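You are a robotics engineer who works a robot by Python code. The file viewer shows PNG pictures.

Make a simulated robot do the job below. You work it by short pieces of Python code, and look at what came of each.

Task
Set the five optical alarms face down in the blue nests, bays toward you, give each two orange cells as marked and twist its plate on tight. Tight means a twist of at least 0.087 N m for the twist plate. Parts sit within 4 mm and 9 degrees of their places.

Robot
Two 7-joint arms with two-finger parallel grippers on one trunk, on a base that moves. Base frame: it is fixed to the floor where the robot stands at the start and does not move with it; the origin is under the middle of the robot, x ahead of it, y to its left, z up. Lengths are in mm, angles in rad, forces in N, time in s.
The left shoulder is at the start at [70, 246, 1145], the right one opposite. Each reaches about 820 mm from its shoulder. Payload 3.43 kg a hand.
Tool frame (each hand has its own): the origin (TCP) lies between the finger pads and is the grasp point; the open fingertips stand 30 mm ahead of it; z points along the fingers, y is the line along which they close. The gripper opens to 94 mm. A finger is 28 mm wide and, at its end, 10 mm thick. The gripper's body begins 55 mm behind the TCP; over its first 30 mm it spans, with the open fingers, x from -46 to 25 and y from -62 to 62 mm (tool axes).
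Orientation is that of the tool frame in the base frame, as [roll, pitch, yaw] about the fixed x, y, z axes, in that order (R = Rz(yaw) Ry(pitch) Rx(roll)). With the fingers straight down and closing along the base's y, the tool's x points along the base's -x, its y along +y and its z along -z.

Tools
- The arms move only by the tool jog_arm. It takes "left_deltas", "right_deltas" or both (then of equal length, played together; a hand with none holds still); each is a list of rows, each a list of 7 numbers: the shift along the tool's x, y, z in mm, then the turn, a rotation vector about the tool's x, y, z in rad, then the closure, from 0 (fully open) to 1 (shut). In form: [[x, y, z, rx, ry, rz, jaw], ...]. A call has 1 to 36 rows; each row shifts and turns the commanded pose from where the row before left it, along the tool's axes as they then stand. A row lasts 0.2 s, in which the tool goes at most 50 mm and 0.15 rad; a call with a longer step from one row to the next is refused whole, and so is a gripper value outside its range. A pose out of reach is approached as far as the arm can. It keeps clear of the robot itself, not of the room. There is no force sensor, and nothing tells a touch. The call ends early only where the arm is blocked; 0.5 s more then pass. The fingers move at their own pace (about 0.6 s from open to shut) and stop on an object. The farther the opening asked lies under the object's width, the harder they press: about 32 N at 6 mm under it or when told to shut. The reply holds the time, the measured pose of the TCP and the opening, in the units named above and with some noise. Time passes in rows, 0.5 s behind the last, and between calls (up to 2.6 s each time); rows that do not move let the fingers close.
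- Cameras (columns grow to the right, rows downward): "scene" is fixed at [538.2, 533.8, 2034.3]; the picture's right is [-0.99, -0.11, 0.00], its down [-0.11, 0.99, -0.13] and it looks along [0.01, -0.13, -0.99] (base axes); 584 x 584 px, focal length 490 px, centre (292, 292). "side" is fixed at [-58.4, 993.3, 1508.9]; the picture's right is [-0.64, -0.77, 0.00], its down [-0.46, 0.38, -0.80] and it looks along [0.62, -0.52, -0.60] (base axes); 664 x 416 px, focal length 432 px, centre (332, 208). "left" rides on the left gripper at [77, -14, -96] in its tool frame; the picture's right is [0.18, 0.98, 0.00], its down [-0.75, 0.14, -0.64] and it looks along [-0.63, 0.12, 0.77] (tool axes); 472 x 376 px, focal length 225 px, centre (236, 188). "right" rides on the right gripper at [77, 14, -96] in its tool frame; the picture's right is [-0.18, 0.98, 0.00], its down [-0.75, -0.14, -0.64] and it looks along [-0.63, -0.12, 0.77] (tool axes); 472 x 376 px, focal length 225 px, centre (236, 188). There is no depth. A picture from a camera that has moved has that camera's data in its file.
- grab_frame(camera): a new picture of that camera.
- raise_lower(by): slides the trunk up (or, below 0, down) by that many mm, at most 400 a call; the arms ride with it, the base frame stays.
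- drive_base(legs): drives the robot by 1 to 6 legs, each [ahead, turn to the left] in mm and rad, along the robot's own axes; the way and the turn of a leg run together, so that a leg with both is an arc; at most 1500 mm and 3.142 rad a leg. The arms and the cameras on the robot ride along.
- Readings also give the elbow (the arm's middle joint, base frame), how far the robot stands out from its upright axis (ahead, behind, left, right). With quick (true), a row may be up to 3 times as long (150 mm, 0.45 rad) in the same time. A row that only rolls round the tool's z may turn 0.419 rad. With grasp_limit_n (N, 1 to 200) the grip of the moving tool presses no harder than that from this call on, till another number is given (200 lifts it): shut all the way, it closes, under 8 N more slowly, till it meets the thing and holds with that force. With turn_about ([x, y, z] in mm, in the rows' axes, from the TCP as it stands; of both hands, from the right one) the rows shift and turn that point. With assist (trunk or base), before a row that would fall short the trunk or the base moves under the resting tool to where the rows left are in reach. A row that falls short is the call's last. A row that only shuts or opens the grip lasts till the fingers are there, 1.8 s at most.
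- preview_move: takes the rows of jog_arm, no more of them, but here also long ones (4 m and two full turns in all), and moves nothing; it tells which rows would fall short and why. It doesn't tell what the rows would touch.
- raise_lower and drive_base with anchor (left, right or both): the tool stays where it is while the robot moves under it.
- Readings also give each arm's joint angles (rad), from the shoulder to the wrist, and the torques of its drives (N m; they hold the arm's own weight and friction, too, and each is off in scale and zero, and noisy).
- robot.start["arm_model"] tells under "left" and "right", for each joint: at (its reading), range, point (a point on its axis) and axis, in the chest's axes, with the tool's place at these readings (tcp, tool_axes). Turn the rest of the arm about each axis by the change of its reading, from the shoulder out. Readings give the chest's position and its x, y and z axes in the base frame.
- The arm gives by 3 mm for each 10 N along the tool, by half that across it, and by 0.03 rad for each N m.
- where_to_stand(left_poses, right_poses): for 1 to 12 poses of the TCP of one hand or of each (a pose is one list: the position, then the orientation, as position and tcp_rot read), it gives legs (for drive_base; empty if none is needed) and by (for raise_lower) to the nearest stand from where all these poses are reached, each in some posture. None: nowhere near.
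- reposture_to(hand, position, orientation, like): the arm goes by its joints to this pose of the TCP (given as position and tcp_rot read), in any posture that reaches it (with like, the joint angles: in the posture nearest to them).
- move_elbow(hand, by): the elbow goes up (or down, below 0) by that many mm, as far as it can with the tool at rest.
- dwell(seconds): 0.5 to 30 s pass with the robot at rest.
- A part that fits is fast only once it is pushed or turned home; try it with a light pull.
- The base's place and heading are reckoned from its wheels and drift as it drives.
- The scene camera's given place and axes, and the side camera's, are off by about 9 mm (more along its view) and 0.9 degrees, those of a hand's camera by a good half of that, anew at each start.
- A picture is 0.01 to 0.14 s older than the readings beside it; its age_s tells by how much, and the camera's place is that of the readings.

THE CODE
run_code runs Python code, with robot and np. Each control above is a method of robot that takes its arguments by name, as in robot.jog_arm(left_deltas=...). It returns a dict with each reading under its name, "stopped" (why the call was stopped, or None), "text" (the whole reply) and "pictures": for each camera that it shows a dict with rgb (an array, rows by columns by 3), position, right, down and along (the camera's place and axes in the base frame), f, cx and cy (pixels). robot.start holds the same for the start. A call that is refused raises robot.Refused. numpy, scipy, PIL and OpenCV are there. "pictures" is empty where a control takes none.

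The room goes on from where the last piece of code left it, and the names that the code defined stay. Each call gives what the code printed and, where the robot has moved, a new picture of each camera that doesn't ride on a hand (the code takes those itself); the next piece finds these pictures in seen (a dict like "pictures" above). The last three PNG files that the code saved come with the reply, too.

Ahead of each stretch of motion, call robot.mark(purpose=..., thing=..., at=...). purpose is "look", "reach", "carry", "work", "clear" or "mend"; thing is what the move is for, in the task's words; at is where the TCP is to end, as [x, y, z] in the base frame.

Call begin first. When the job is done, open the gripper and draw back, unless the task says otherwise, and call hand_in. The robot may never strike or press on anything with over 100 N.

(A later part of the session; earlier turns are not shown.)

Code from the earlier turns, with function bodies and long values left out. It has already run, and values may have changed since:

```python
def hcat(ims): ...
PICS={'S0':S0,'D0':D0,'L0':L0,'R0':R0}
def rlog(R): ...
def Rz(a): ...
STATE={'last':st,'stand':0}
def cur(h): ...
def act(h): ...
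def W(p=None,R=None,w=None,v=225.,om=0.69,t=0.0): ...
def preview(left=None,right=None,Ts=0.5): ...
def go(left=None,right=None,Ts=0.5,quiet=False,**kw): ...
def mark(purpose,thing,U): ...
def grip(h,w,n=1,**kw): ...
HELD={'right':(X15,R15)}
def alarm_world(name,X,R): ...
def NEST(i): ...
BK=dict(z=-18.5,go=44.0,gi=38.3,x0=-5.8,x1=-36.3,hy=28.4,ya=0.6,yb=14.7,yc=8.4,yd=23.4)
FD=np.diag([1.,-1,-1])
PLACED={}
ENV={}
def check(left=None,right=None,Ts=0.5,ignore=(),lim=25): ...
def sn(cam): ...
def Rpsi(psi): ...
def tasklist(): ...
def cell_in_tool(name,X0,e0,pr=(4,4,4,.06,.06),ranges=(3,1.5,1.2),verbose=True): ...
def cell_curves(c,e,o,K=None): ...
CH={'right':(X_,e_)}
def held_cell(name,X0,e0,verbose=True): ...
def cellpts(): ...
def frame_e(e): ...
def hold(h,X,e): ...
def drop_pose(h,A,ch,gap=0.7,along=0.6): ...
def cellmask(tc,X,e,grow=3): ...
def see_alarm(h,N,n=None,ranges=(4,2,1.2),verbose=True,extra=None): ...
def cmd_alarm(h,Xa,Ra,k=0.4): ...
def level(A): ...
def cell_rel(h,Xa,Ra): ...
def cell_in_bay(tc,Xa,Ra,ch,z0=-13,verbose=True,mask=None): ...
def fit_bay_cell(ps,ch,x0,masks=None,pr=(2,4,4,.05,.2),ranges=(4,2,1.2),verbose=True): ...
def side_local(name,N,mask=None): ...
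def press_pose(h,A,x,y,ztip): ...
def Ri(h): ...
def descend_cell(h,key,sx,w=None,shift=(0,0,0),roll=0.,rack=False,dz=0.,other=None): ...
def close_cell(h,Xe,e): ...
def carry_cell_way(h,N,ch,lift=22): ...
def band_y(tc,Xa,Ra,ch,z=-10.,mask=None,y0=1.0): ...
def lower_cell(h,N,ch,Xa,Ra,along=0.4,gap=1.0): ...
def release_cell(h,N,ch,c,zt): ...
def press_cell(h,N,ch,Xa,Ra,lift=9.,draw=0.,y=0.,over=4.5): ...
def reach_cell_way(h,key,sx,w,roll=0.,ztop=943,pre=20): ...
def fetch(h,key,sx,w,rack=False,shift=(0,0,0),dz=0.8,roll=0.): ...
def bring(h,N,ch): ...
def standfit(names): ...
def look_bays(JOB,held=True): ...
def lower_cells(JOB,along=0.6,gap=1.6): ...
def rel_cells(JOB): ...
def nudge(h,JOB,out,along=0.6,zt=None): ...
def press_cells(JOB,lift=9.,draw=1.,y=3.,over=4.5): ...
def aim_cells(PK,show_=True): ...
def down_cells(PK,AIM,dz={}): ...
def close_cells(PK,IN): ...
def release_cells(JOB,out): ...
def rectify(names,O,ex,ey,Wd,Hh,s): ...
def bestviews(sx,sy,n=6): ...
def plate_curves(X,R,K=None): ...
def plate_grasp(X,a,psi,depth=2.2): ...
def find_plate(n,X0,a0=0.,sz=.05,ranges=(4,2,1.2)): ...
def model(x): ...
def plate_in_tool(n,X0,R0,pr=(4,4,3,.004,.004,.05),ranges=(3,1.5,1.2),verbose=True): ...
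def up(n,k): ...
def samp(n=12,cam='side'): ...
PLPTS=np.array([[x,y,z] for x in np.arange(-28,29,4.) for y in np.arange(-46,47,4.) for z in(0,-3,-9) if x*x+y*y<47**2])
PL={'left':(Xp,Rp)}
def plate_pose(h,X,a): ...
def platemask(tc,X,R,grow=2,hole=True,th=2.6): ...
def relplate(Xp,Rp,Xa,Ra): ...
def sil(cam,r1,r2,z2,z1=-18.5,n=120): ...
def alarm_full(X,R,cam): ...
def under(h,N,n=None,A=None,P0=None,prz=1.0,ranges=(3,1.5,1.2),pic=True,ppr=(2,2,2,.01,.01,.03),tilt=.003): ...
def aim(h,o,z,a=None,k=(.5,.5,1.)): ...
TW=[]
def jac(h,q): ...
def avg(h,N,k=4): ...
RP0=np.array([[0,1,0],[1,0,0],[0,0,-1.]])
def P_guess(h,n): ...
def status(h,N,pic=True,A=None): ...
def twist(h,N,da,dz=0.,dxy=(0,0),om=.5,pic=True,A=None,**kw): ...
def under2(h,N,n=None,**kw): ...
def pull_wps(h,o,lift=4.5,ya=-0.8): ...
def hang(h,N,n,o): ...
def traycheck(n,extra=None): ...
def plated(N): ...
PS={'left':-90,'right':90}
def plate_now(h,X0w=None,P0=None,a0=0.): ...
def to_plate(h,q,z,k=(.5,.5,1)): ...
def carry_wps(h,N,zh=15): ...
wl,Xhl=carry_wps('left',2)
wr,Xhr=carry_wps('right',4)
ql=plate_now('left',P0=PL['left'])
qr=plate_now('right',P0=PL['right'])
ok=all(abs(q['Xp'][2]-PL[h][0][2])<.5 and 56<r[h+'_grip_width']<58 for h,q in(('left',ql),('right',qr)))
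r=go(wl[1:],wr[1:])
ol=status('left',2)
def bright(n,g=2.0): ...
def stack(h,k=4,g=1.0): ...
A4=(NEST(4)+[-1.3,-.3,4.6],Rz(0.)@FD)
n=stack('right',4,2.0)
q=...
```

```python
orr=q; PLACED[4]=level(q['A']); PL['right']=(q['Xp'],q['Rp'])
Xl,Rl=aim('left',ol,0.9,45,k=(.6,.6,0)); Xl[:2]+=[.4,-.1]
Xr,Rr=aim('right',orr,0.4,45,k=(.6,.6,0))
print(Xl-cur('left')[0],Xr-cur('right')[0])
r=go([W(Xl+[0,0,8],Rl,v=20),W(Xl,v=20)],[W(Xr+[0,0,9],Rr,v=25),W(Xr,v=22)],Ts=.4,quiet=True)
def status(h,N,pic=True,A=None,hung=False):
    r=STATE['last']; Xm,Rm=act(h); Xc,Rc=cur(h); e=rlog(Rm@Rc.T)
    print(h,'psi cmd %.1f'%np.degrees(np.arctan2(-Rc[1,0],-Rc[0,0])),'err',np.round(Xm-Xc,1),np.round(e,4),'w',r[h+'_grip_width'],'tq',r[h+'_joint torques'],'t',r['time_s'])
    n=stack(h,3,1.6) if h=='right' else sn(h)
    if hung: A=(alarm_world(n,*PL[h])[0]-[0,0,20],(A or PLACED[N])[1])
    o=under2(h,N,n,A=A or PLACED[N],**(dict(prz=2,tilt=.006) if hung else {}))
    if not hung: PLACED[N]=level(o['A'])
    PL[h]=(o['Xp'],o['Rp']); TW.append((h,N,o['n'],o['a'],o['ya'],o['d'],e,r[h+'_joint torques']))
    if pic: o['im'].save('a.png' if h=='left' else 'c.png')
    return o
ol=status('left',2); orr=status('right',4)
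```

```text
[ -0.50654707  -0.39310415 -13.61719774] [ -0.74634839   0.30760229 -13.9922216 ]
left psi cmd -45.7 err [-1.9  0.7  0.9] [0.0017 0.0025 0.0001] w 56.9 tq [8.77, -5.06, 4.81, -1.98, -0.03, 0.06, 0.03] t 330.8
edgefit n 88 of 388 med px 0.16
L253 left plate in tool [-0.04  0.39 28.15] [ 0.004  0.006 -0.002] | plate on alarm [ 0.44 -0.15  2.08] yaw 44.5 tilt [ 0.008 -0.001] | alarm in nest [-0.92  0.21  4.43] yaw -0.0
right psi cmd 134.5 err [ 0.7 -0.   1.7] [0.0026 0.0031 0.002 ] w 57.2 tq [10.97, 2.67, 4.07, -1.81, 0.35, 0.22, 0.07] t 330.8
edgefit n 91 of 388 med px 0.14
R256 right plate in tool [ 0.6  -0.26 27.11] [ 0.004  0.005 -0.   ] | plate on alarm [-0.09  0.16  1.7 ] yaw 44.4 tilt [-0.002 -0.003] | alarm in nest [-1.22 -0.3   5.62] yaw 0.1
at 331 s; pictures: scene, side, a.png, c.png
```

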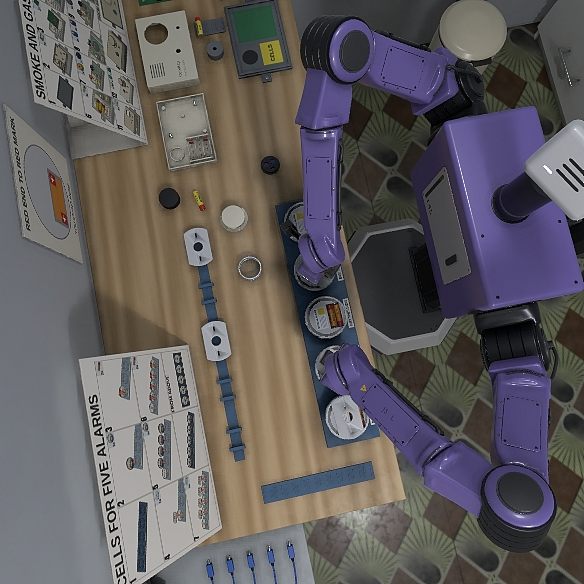

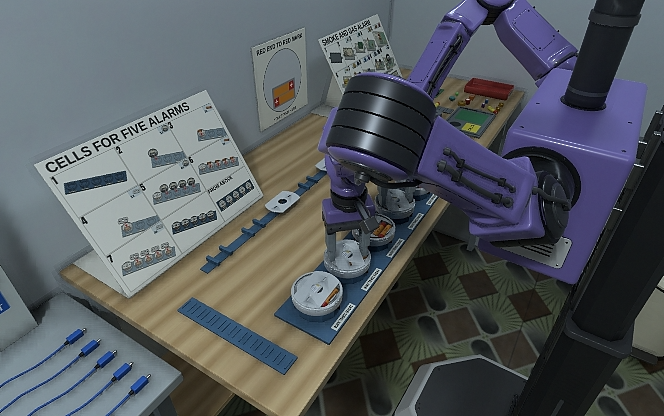

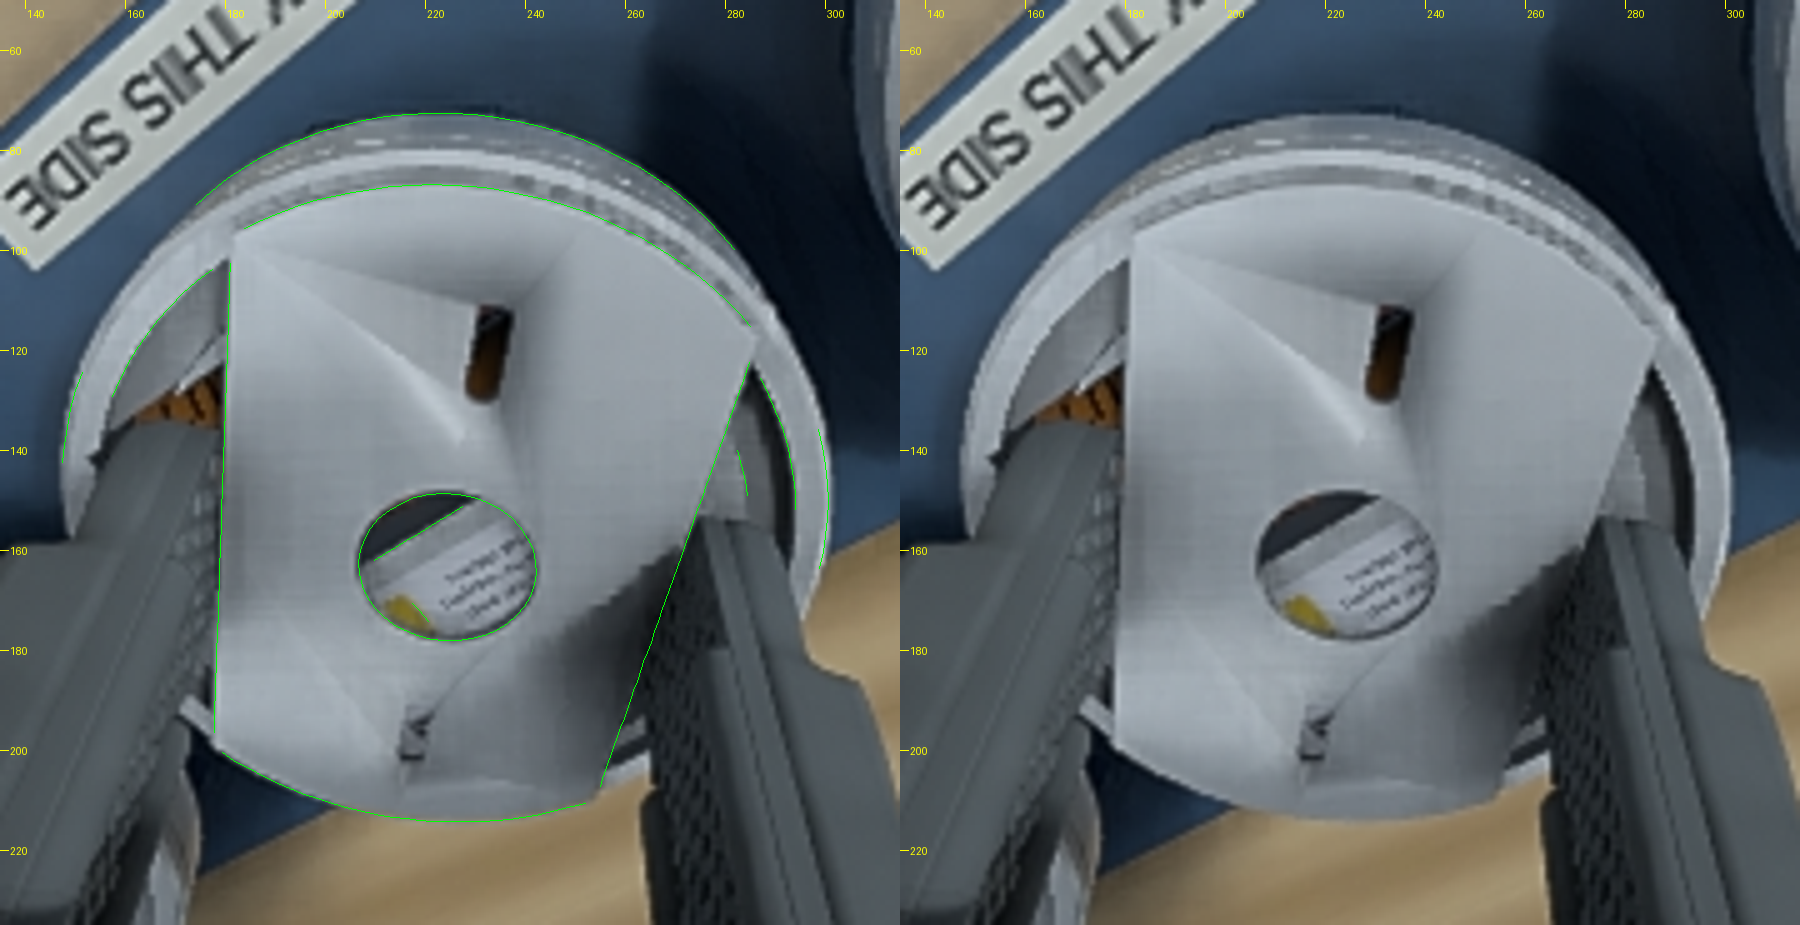

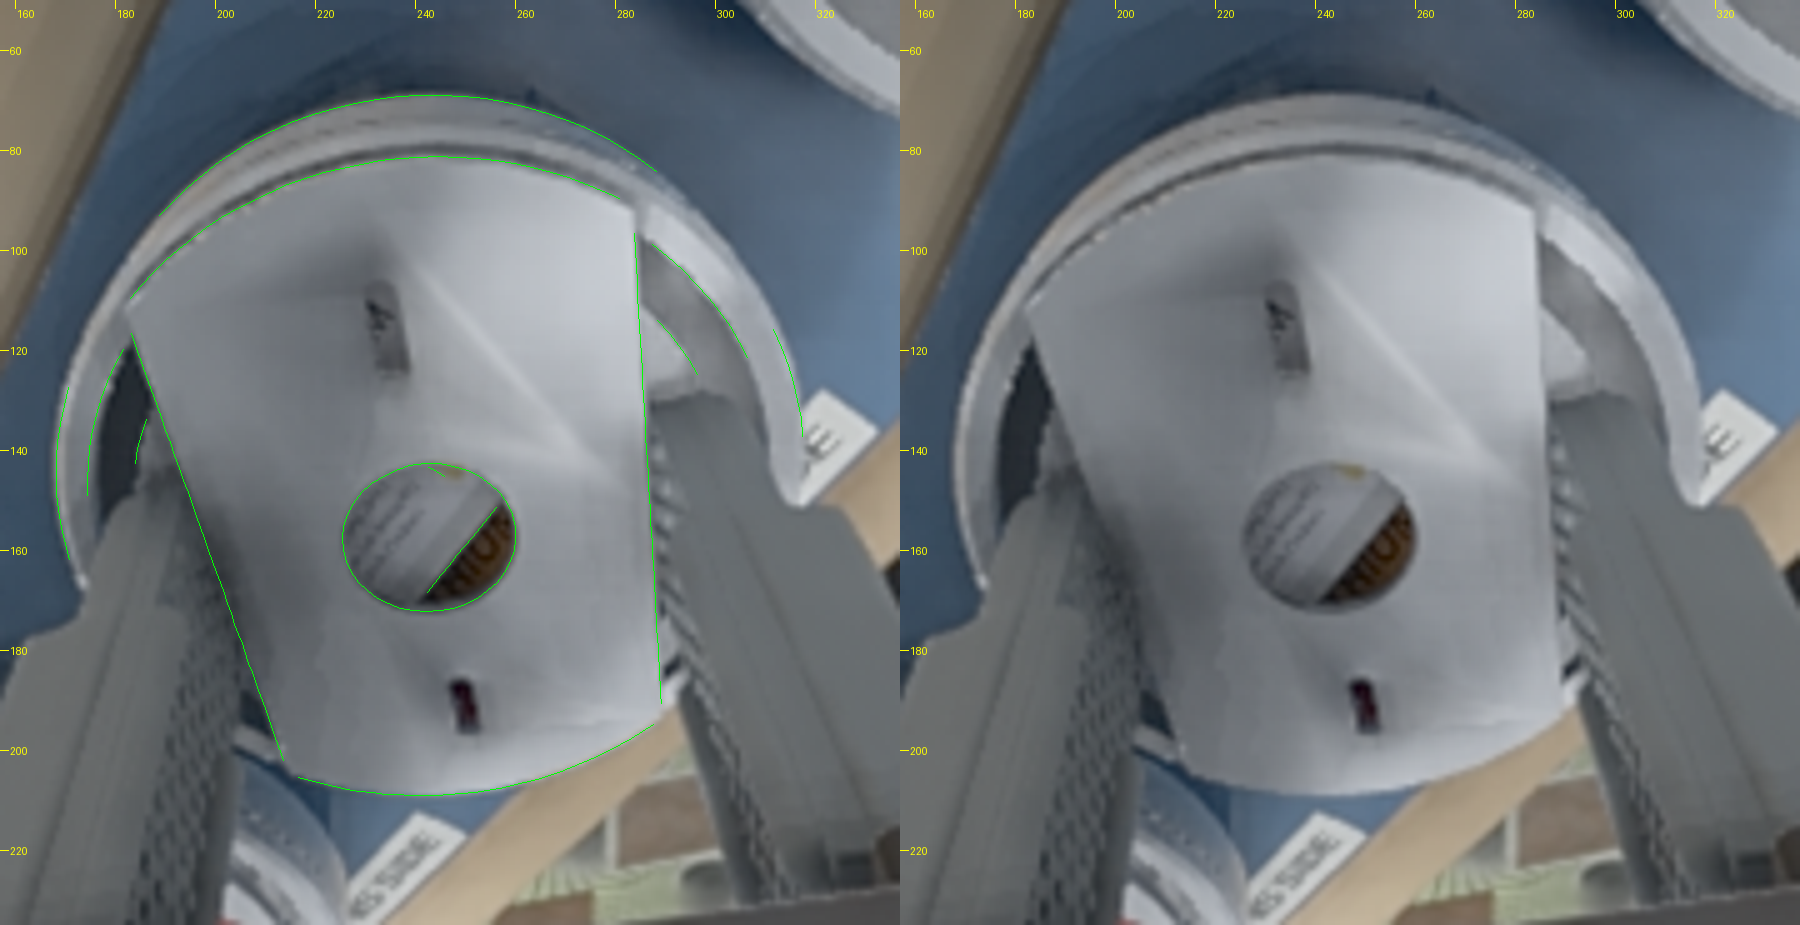

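```python
def tw(h,da,dz=0.,dxy=(0,0),om=.6):
    Xc,Rc=cur(h); return [W(Xc+[dxy[0],dxy[1],dz],Rz(np.radians(da))@Rc,om=om)]
mark('work','twist plate',cur('left')[0])
r=go(tw('left',-46,-.2,(.5,0)),tw('right',-46,0),Ts=.3,quiet=True)
for N in(2,4): PLACED[N]=(PLACED[N][0],Rz(np.radians(-5))@FD)
ol=status('left',2); orr=status('right',4)
```

```text
left psi cmd -91.7 err [-0.1 -1.6  0.2] [ 0.003  -0.0007  0.0039] w 56.9 tq [8.25, -4.76, 5.21, -2.58, -0.42, -0.47, -0.1] t 333.0
edgefit n 84 of 388 med px 0.16
L257 left plate in tool [ 0.05  0.18 27.87] [-0.002  0.003 -0.002] | plate on alarm [ 0.04 -0.44  1.46] yaw 3.7 tilt [-0.001 -0.004] | alarm in nest [ 0.76 -1.23  4.64] yaw -5.1
right psi cmd 88.5 err [ 0.1 -1.5  1.8] [ 0.002  -0.0006  0.0068] w 57.2 tq [10.84, 3.96, 3.66, -3.22, 0.63, 0.46, 0.32] t 333.0
edgefit n 79 of 388 med px 0.16
R260 right plate in tool [ 0.42 -0.28 27.31] [-0.003  0.003  0.002] | plate on alarm [0.2  0.19 2.65] yaw 5.4 tilt [0.003 0.001] | alarm in nest [-2.08 -0.96  3.87] yaw -6.7
at 333 s; pictures: scene, side, a.png, c.png
```

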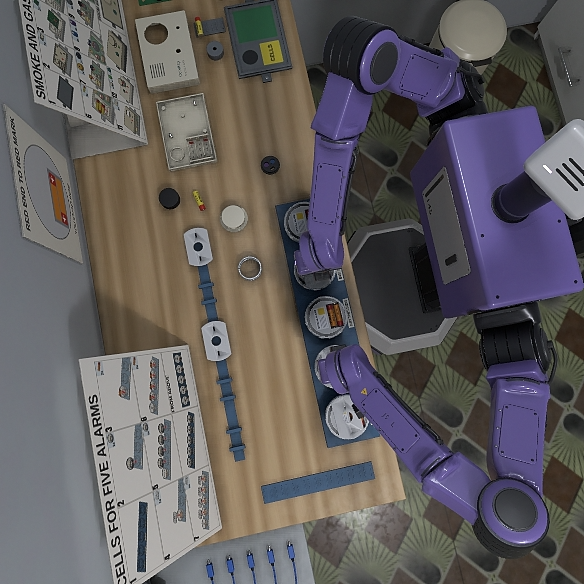

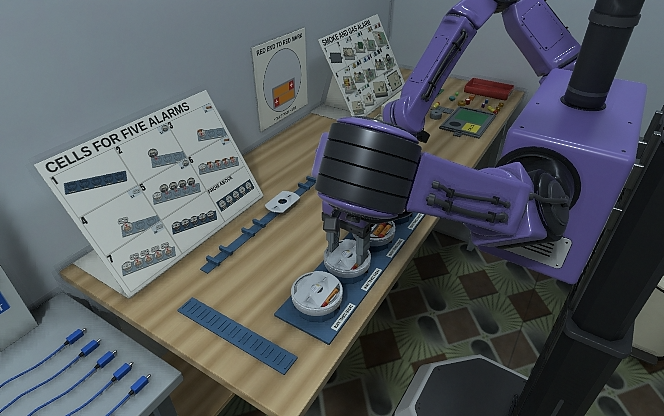

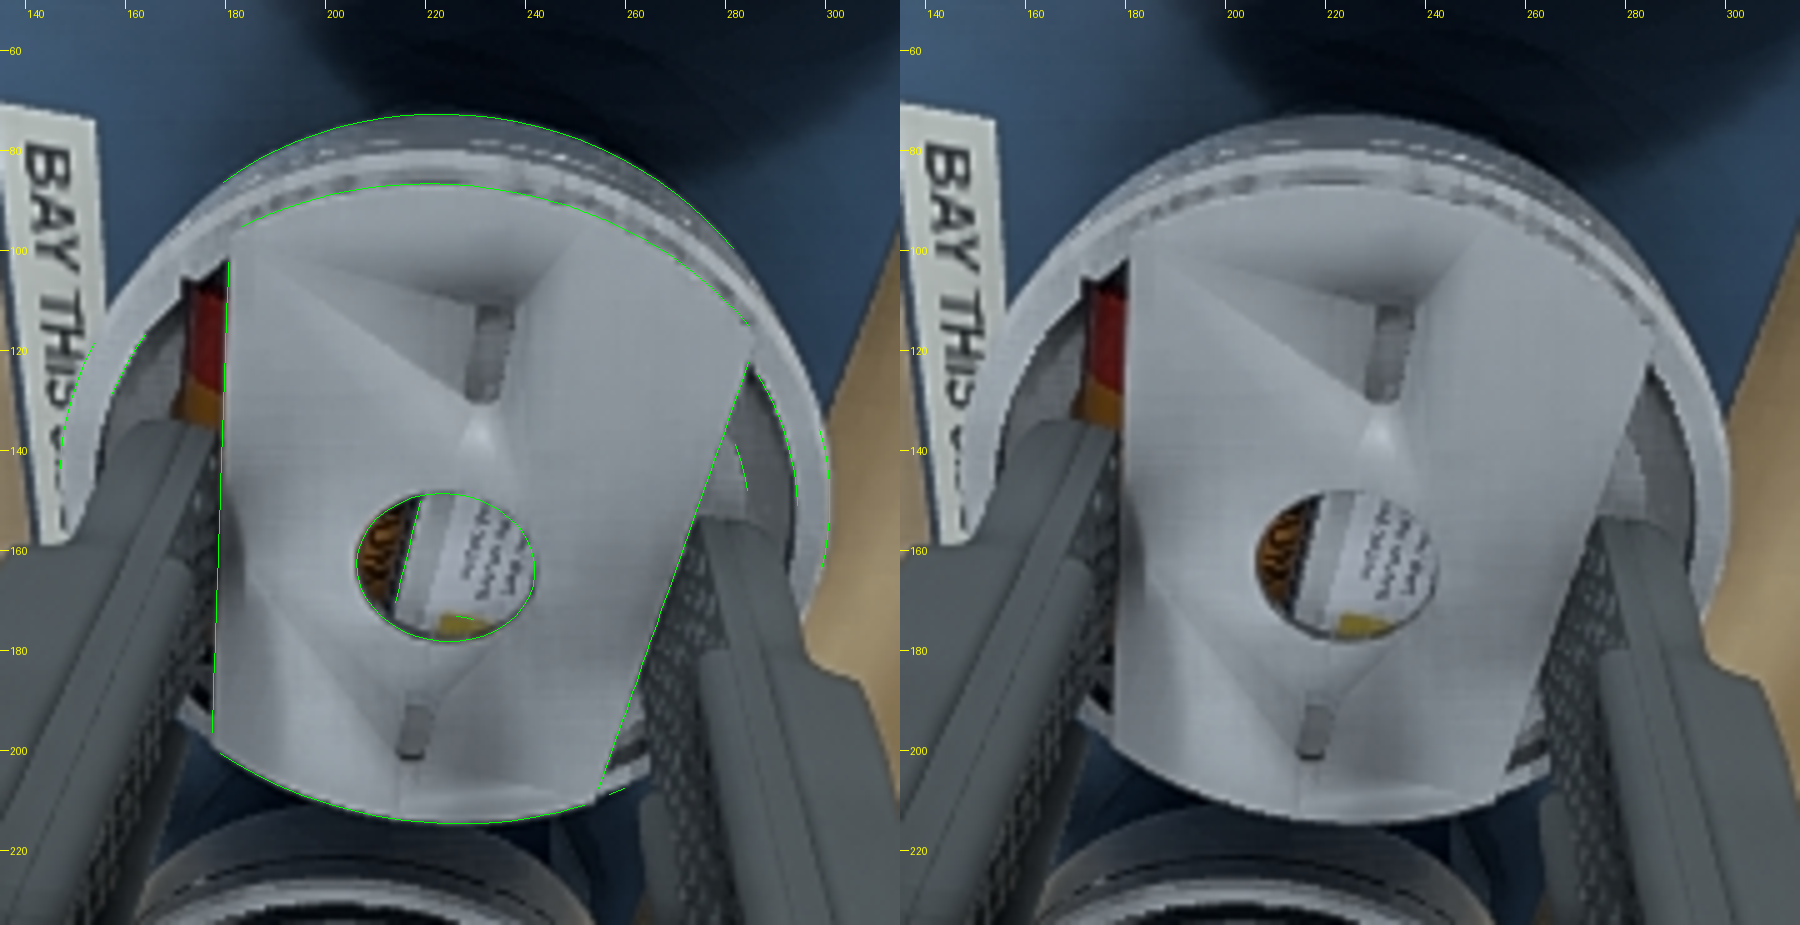

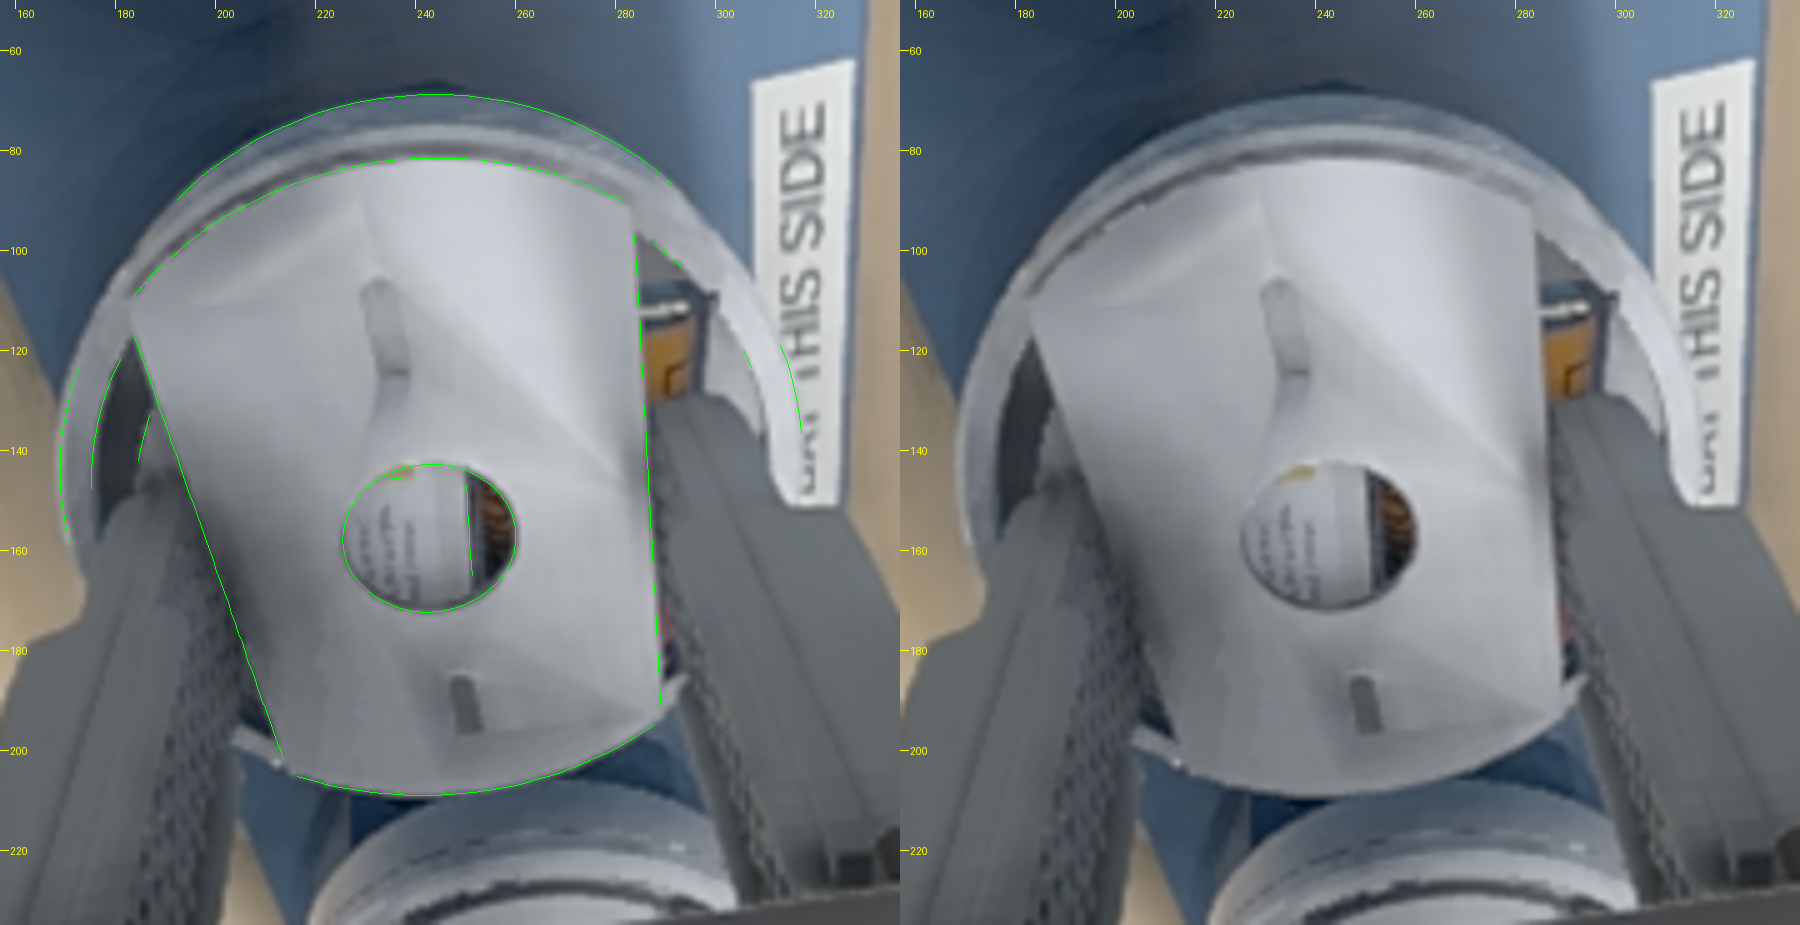

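```python
def along(h,N,n,A,P0):
    PLs=PL[h]; PL[h]=P0; q=under2(h,N,n,A=A,pic=False); PL[h]=PLs
    b=q['Xa']+q['Ra']@[0,0,BK['z']]; s=lambda X:X[0]+.625*X[2]
    print('   s plate %.2f s alarm %.2f gap %.2f'%(s(q['Xp']),s(b),(s(b)-s(q['Xp']))/.625))
for h,N,n,ya,X in[('left',1,'L193',-6,(0,-2.5)),('left',1,'L204',-6,(0,-2.5)),('left',1,'L209',-6,(0,-2.4)),('left',1,'L220',3,(-.4,-3)),('left',1,'L222',-6,(0,-1.7)),('left',2,'L253',0,(-.9,.2)),('left',2,'L257',-5,(.7,-1.2)),('right',4,'R256',0,(-1.2,-.3)),('right',4,'R260',-6.5,(-2,-1))]:
    along(h,N,n,(NEST(N)+[X[0],X[1],4.7],Rz(np.radians(ya))@FD),(np.array([.3,0,25.8 if n=='L193' else 27.5]),RP0))
```

```text
edgefit n 86 of 386 med px 0.14
L193 left plate in tool [ 0.35  0.2  25.78] [-0.013  0.002  0.001] | plate on alarm [-0.06 -0.5   3.34] yaw 20.7 tilt [-0.013 -0.005] | alarm in nest [-0.54 -2.9   4.16] yaw -6.5
   s plate 16.47 s alarm 19.01 gap 4.06
edgefit n 91 of 388 med px 0.13
L204 left plate in tool [ 0.3   0.37 27.34] [-0.001  0.004 -0.004] | plate on alarm [0.55 0.19 2.01] yaw 87.9 tilt [ 0.003 -0.001] | alarm in nest [ 0.67 -2.43  5.04] yaw -6.2
   s plate 17.39 s alarm 19.19 gap 2.88
edgefit n 87 of 386 med px 0.13
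L209 left plate in tool [ 0.59  0.3  27.69] [ 0.004  0.005 -0.006] | plate on alarm [ 0.44 -0.13  1.62] yaw 48.2 tilt [0.008 0.004] | alarm in nest [ 0.45 -2.39  4.79] yaw -6.3
   s plate 17.90 s alarm 19.32 gap 2.28
edgefit n 85 of 386 med px 0.18
L220 left plate in tool [ 0.14  0.34 27.73] [ 0.006  0.006 -0.002] | plate on alarm [ 0.48 -0.09  1.98] yaw 48.1 tilt [0.01  0.002] | alarm in nest [-0.36 -3.17  4.54] yaw 2.9
   s plate 17.46 s alarm 19.12 gap 2.65
edgefit n 87 of 388 med px 0.13
L222 left plate in tool [ 0.26  0.17 27.6 ] [-0.004  0.001 -0.001] | plate on alarm [-0.01 -0.32  1.5 ] yaw 8.4 tilt [-0.005  0.001] | alarm in nest [ 0.1  -1.67  4.78] yaw -6.2
   s plate 17.51 s alarm 18.76 gap 2.01
edgefit n 87 of 388 med px 0.17
L253 left plate in tool [-0.04  0.39 28.14] [ 0.004  0.006 -0.002] | plate on alarm [ 0.41 -0.15  2.12] yaw 44.5 tilt [ 0.008 -0.001] | alarm in nest [-0.89  0.22  4.39] yaw -0.1
   s plate 17.55 s alarm 19.27 gap 2.75
edgefit n 80 of 386 med px 0.14
L257 left plate in tool [ 0.05  0.18 27.86] [-0.001  0.003 -0.002] | plate on alarm [ 0.03 -0.39  1.59] yaw 3.7 tilt [-0.001 -0.004] | alarm in nest [ 0.77 -1.27  4.52] yaw -5.1
   s plate 17.46 s alarm 18.85 gap 2.22
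edgefit n 91 of 388 med px 0.15
R256 right plate in tool [ 0.6  -0.26 27.12] [ 0.004  0.005 -0.   ] | plate on alarm [-0.09  0.18  1.7 ] yaw 44.3 tilt [-0.001 -0.003] | alarm in nest [-1.22 -0.32  5.6 ] yaw 0.2
   s plate 17.55 s alarm 18.82 gap 2.03
edgefit n 75 of 388 med px 0.13
R260 right plate in tool [ 0.42 -0.28 27.32] [-0.003  0.003  0.002] | plate on alarm [ 0.2  -0.05  4.12] yaw 5.8 tilt [0.002 0.001] | alarm in nest [-2.07 -0.72  2.39] yaw -7.2
   s plate 17.49 s alarm 20.00 gap 4.01
at 333 s; pictures: none, as the robot has not moved
```

```python
r=go(tw('left',-9,-.3,om=.3),tw('right',-9.5,0,om=.3),Ts=.3,quiet=True)
PLACED[4]=(NEST(4)+[-1.8,-.8,4.9],Rz(np.radians(-6.5))@FD)
ol=status('left',2); orr=status('right',4)
```

```text
left psi cmd -100.7 err [-1.7 -1.  -0.3] [-0.0035  0.0033  0.018 ] w 57.9 tq [9.94, -4.87, 6.23, -2.51, -0.77, -0.54, -0.65] t 334.4
edgefit n 81 of 388 med px 0.17
L261 left plate in tool [-1.4   0.18 27.86] [-0.008  0.003 -0.049] | plate on alarm [-0.18 -0.48  1.73] yaw -0.0 tilt [-0.003  0.001] | alarm in nest [-0.9  -2.74  3.82] yaw -6.8
right psi cmd 79.0 err [ 0.7 -0.   0.9] [ 0.0019 -0.0009  0.0236] w 58.1 tq [9.81, 3.99, 2.04, -2.67, 0.97, 0.28, 0.68] t 334.4
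edgefit n 81 of 388 med px 0.19
R264 right plate in tool [ 1.63 -0.35 27.28] [-0.001  0.003 -0.044] | plate on alarm [0.33 0.25 1.92] yaw -1.2 tilt [0.001 0.001] | alarm in nest [-1.66 -1.06  4.8 ] yaw -6.1
at 334 s; pictures: scene, side, a.png, c.png
```

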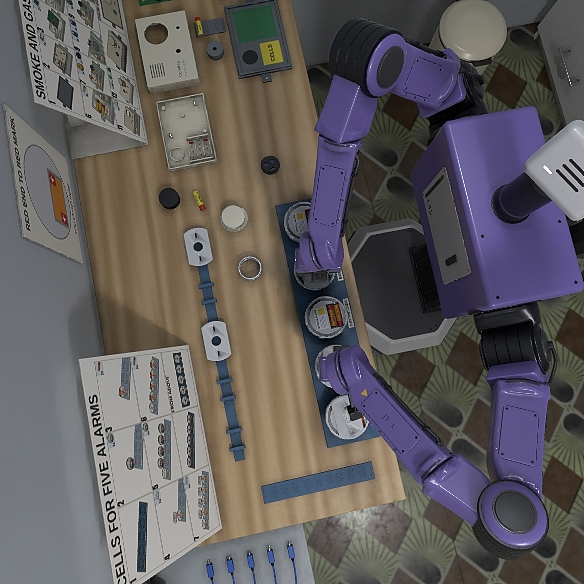

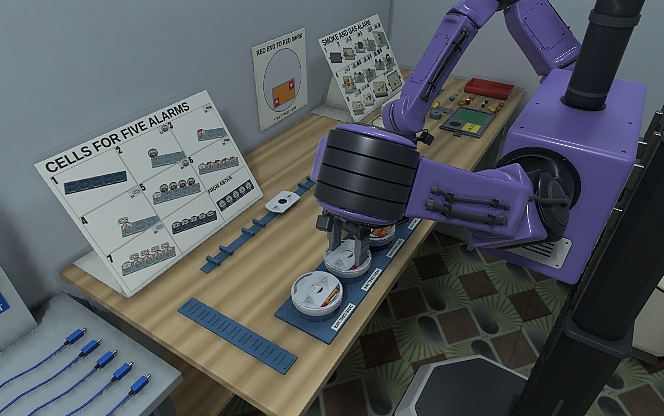

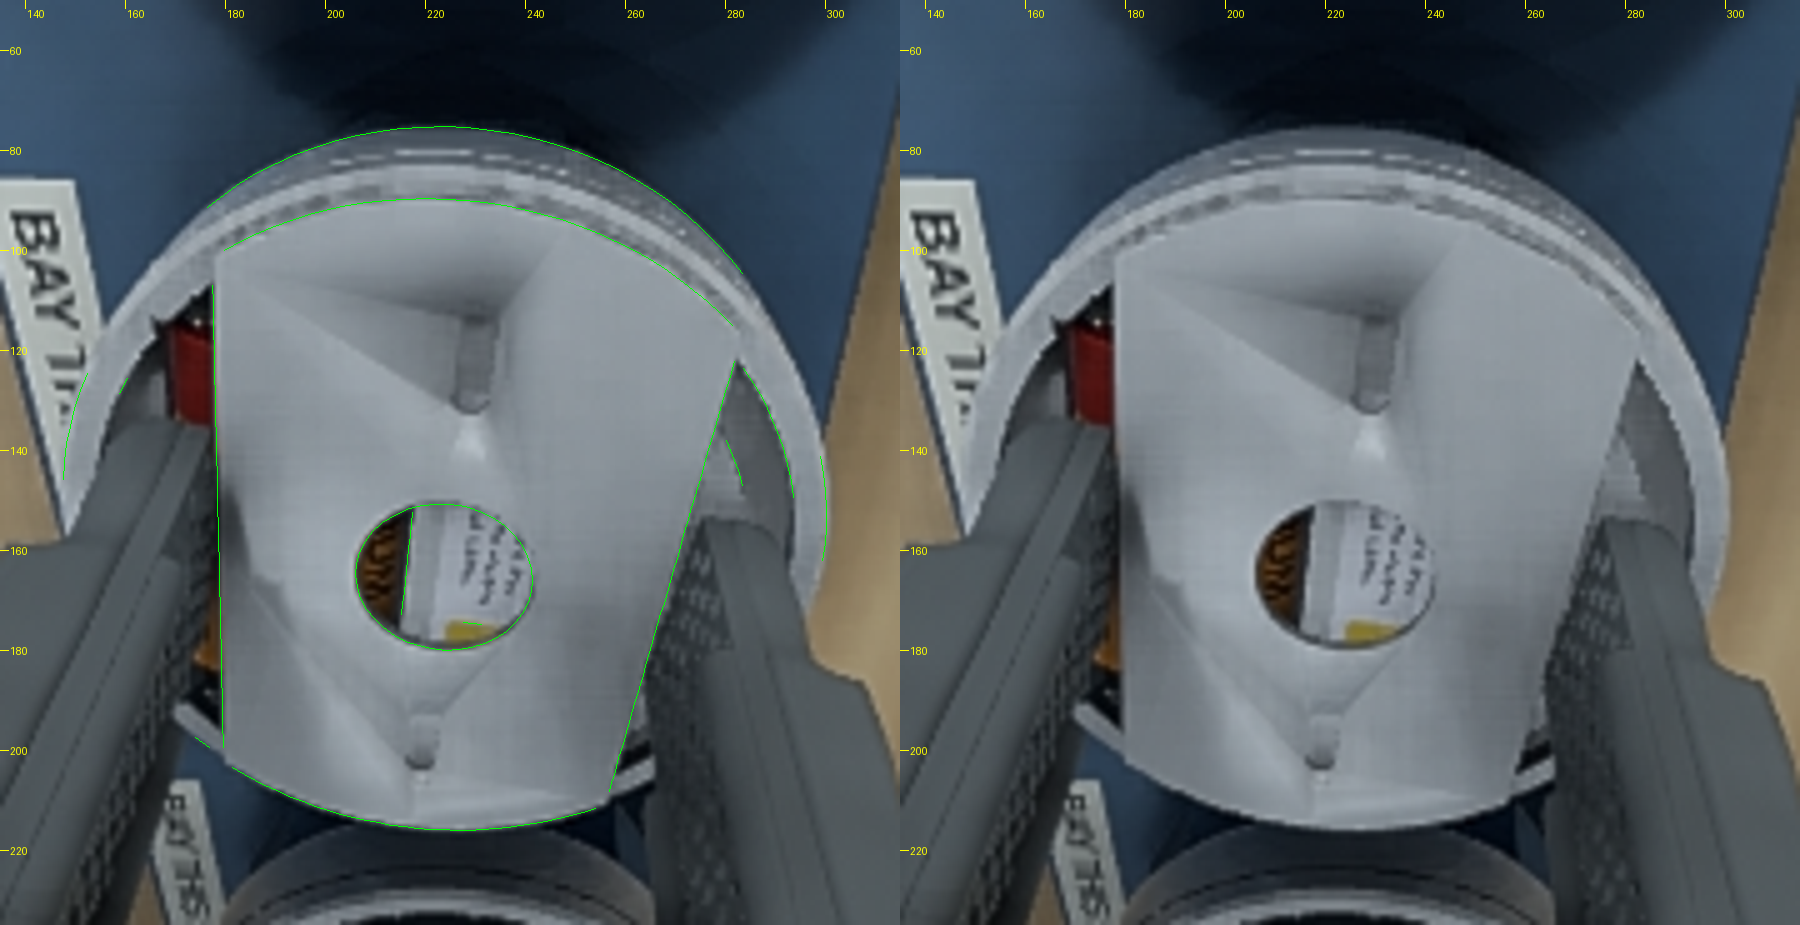

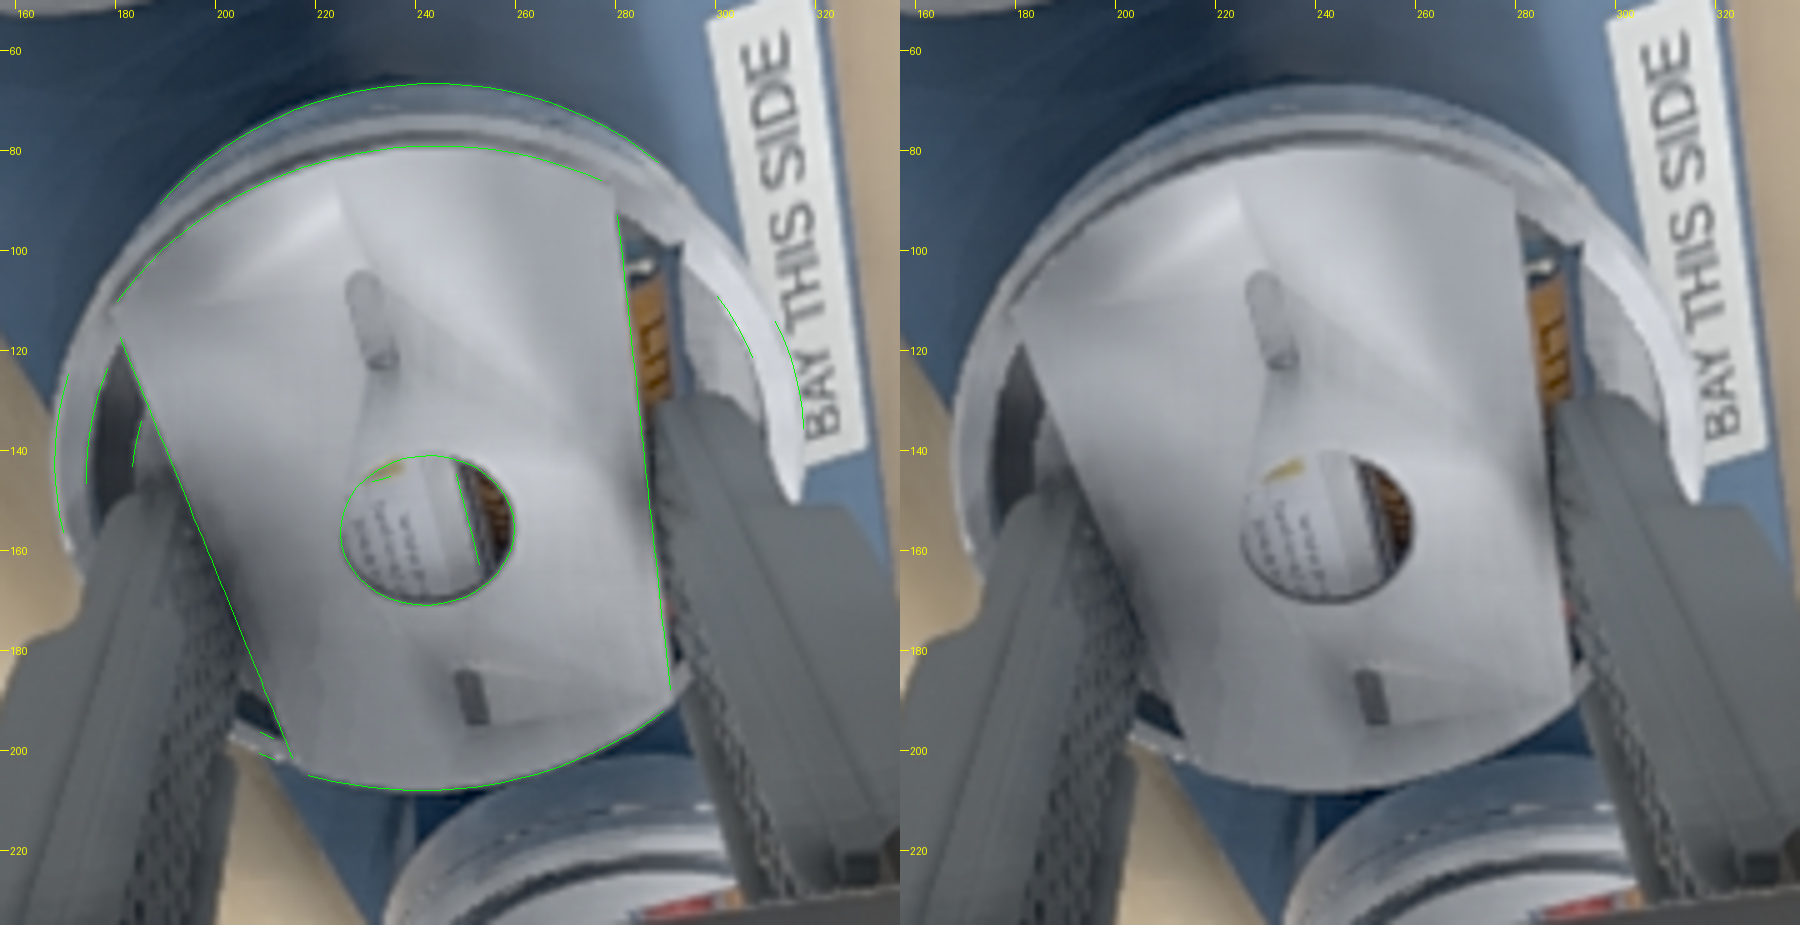

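```python
zl,zr=act('left')[0][2],act('right')[0][2]
r=go(pull_wps('left',ol,4.3,-.5),pull_wps('right',orr,5.0,0.),Ts=.3,quiet=True)
ol=status('left',2,A=(None,Rz(0)@FD),hung=True); orr=status('right',4,A=(None,Rz(0)@FD),hung=True); print('lift',act('left')[0][2]-zl,act('right')[0][2]-zr)
xl,iml=traycheck(ol['n']); xr,imr=traycheck(orr['n']); hcat([iml.resize((944,600)),imr.resize((944,600))]).save('b.png')
```

```text
left slack 3.9 total 10.1
right slack 3.9 total 10.0
left psi cmd -90.5 err [ 1.  -0.6 -0.4] [-0.003   0.0016 -0.001 ] w 57.1 tq [9.27, -4.42, 6.25, -2.12, -0.05, -0.03, -0.04] t 335.9
edgefit n 80 of 388 med px 0.12
L265 left plate in tool [-1.61  0.1  27.71] [-0.008  0.008 -0.003] | plate on alarm [-0.11 -0.4   1.72] yaw -0.2 tilt [-0.007 -0.002] | alarm in nest [ 1.98 -1.89  7.97] yaw -0.2
right psi cmd 88.9 err [ 0.7 -0.6 -1.2] [ 0.0021  0.0045 -0.0051] w 57.1 tq [11.66, 4.79, 3.42, -4.95, -0.06, -0.09, -0.04] t 335.9
edgefit n 78 of 388 med px 0.12
R268 right plate in tool [ 1.15 -0.32 27.39] [-0.001  0.005  0.001] | plate on alarm [ 0.32 -0.14  4.31] yaw -0.6 tilt [0.008 0.004] | alarm in nest [-1.34 -1.24  4.41] yaw -0.8
lift 4.199999999999932 2.8999999999999773
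edgefit n 27 of 1025 med px 0.07
tray seen off by [-0.209  0.033  1.775 -0.   ]
edgefit n 27 of 1025 med px 0.12
tray seen off by [-1.341  0.006  0.413  0.002]
at 336 s; pictures: scene, side, a.png, c.png, b.png
```

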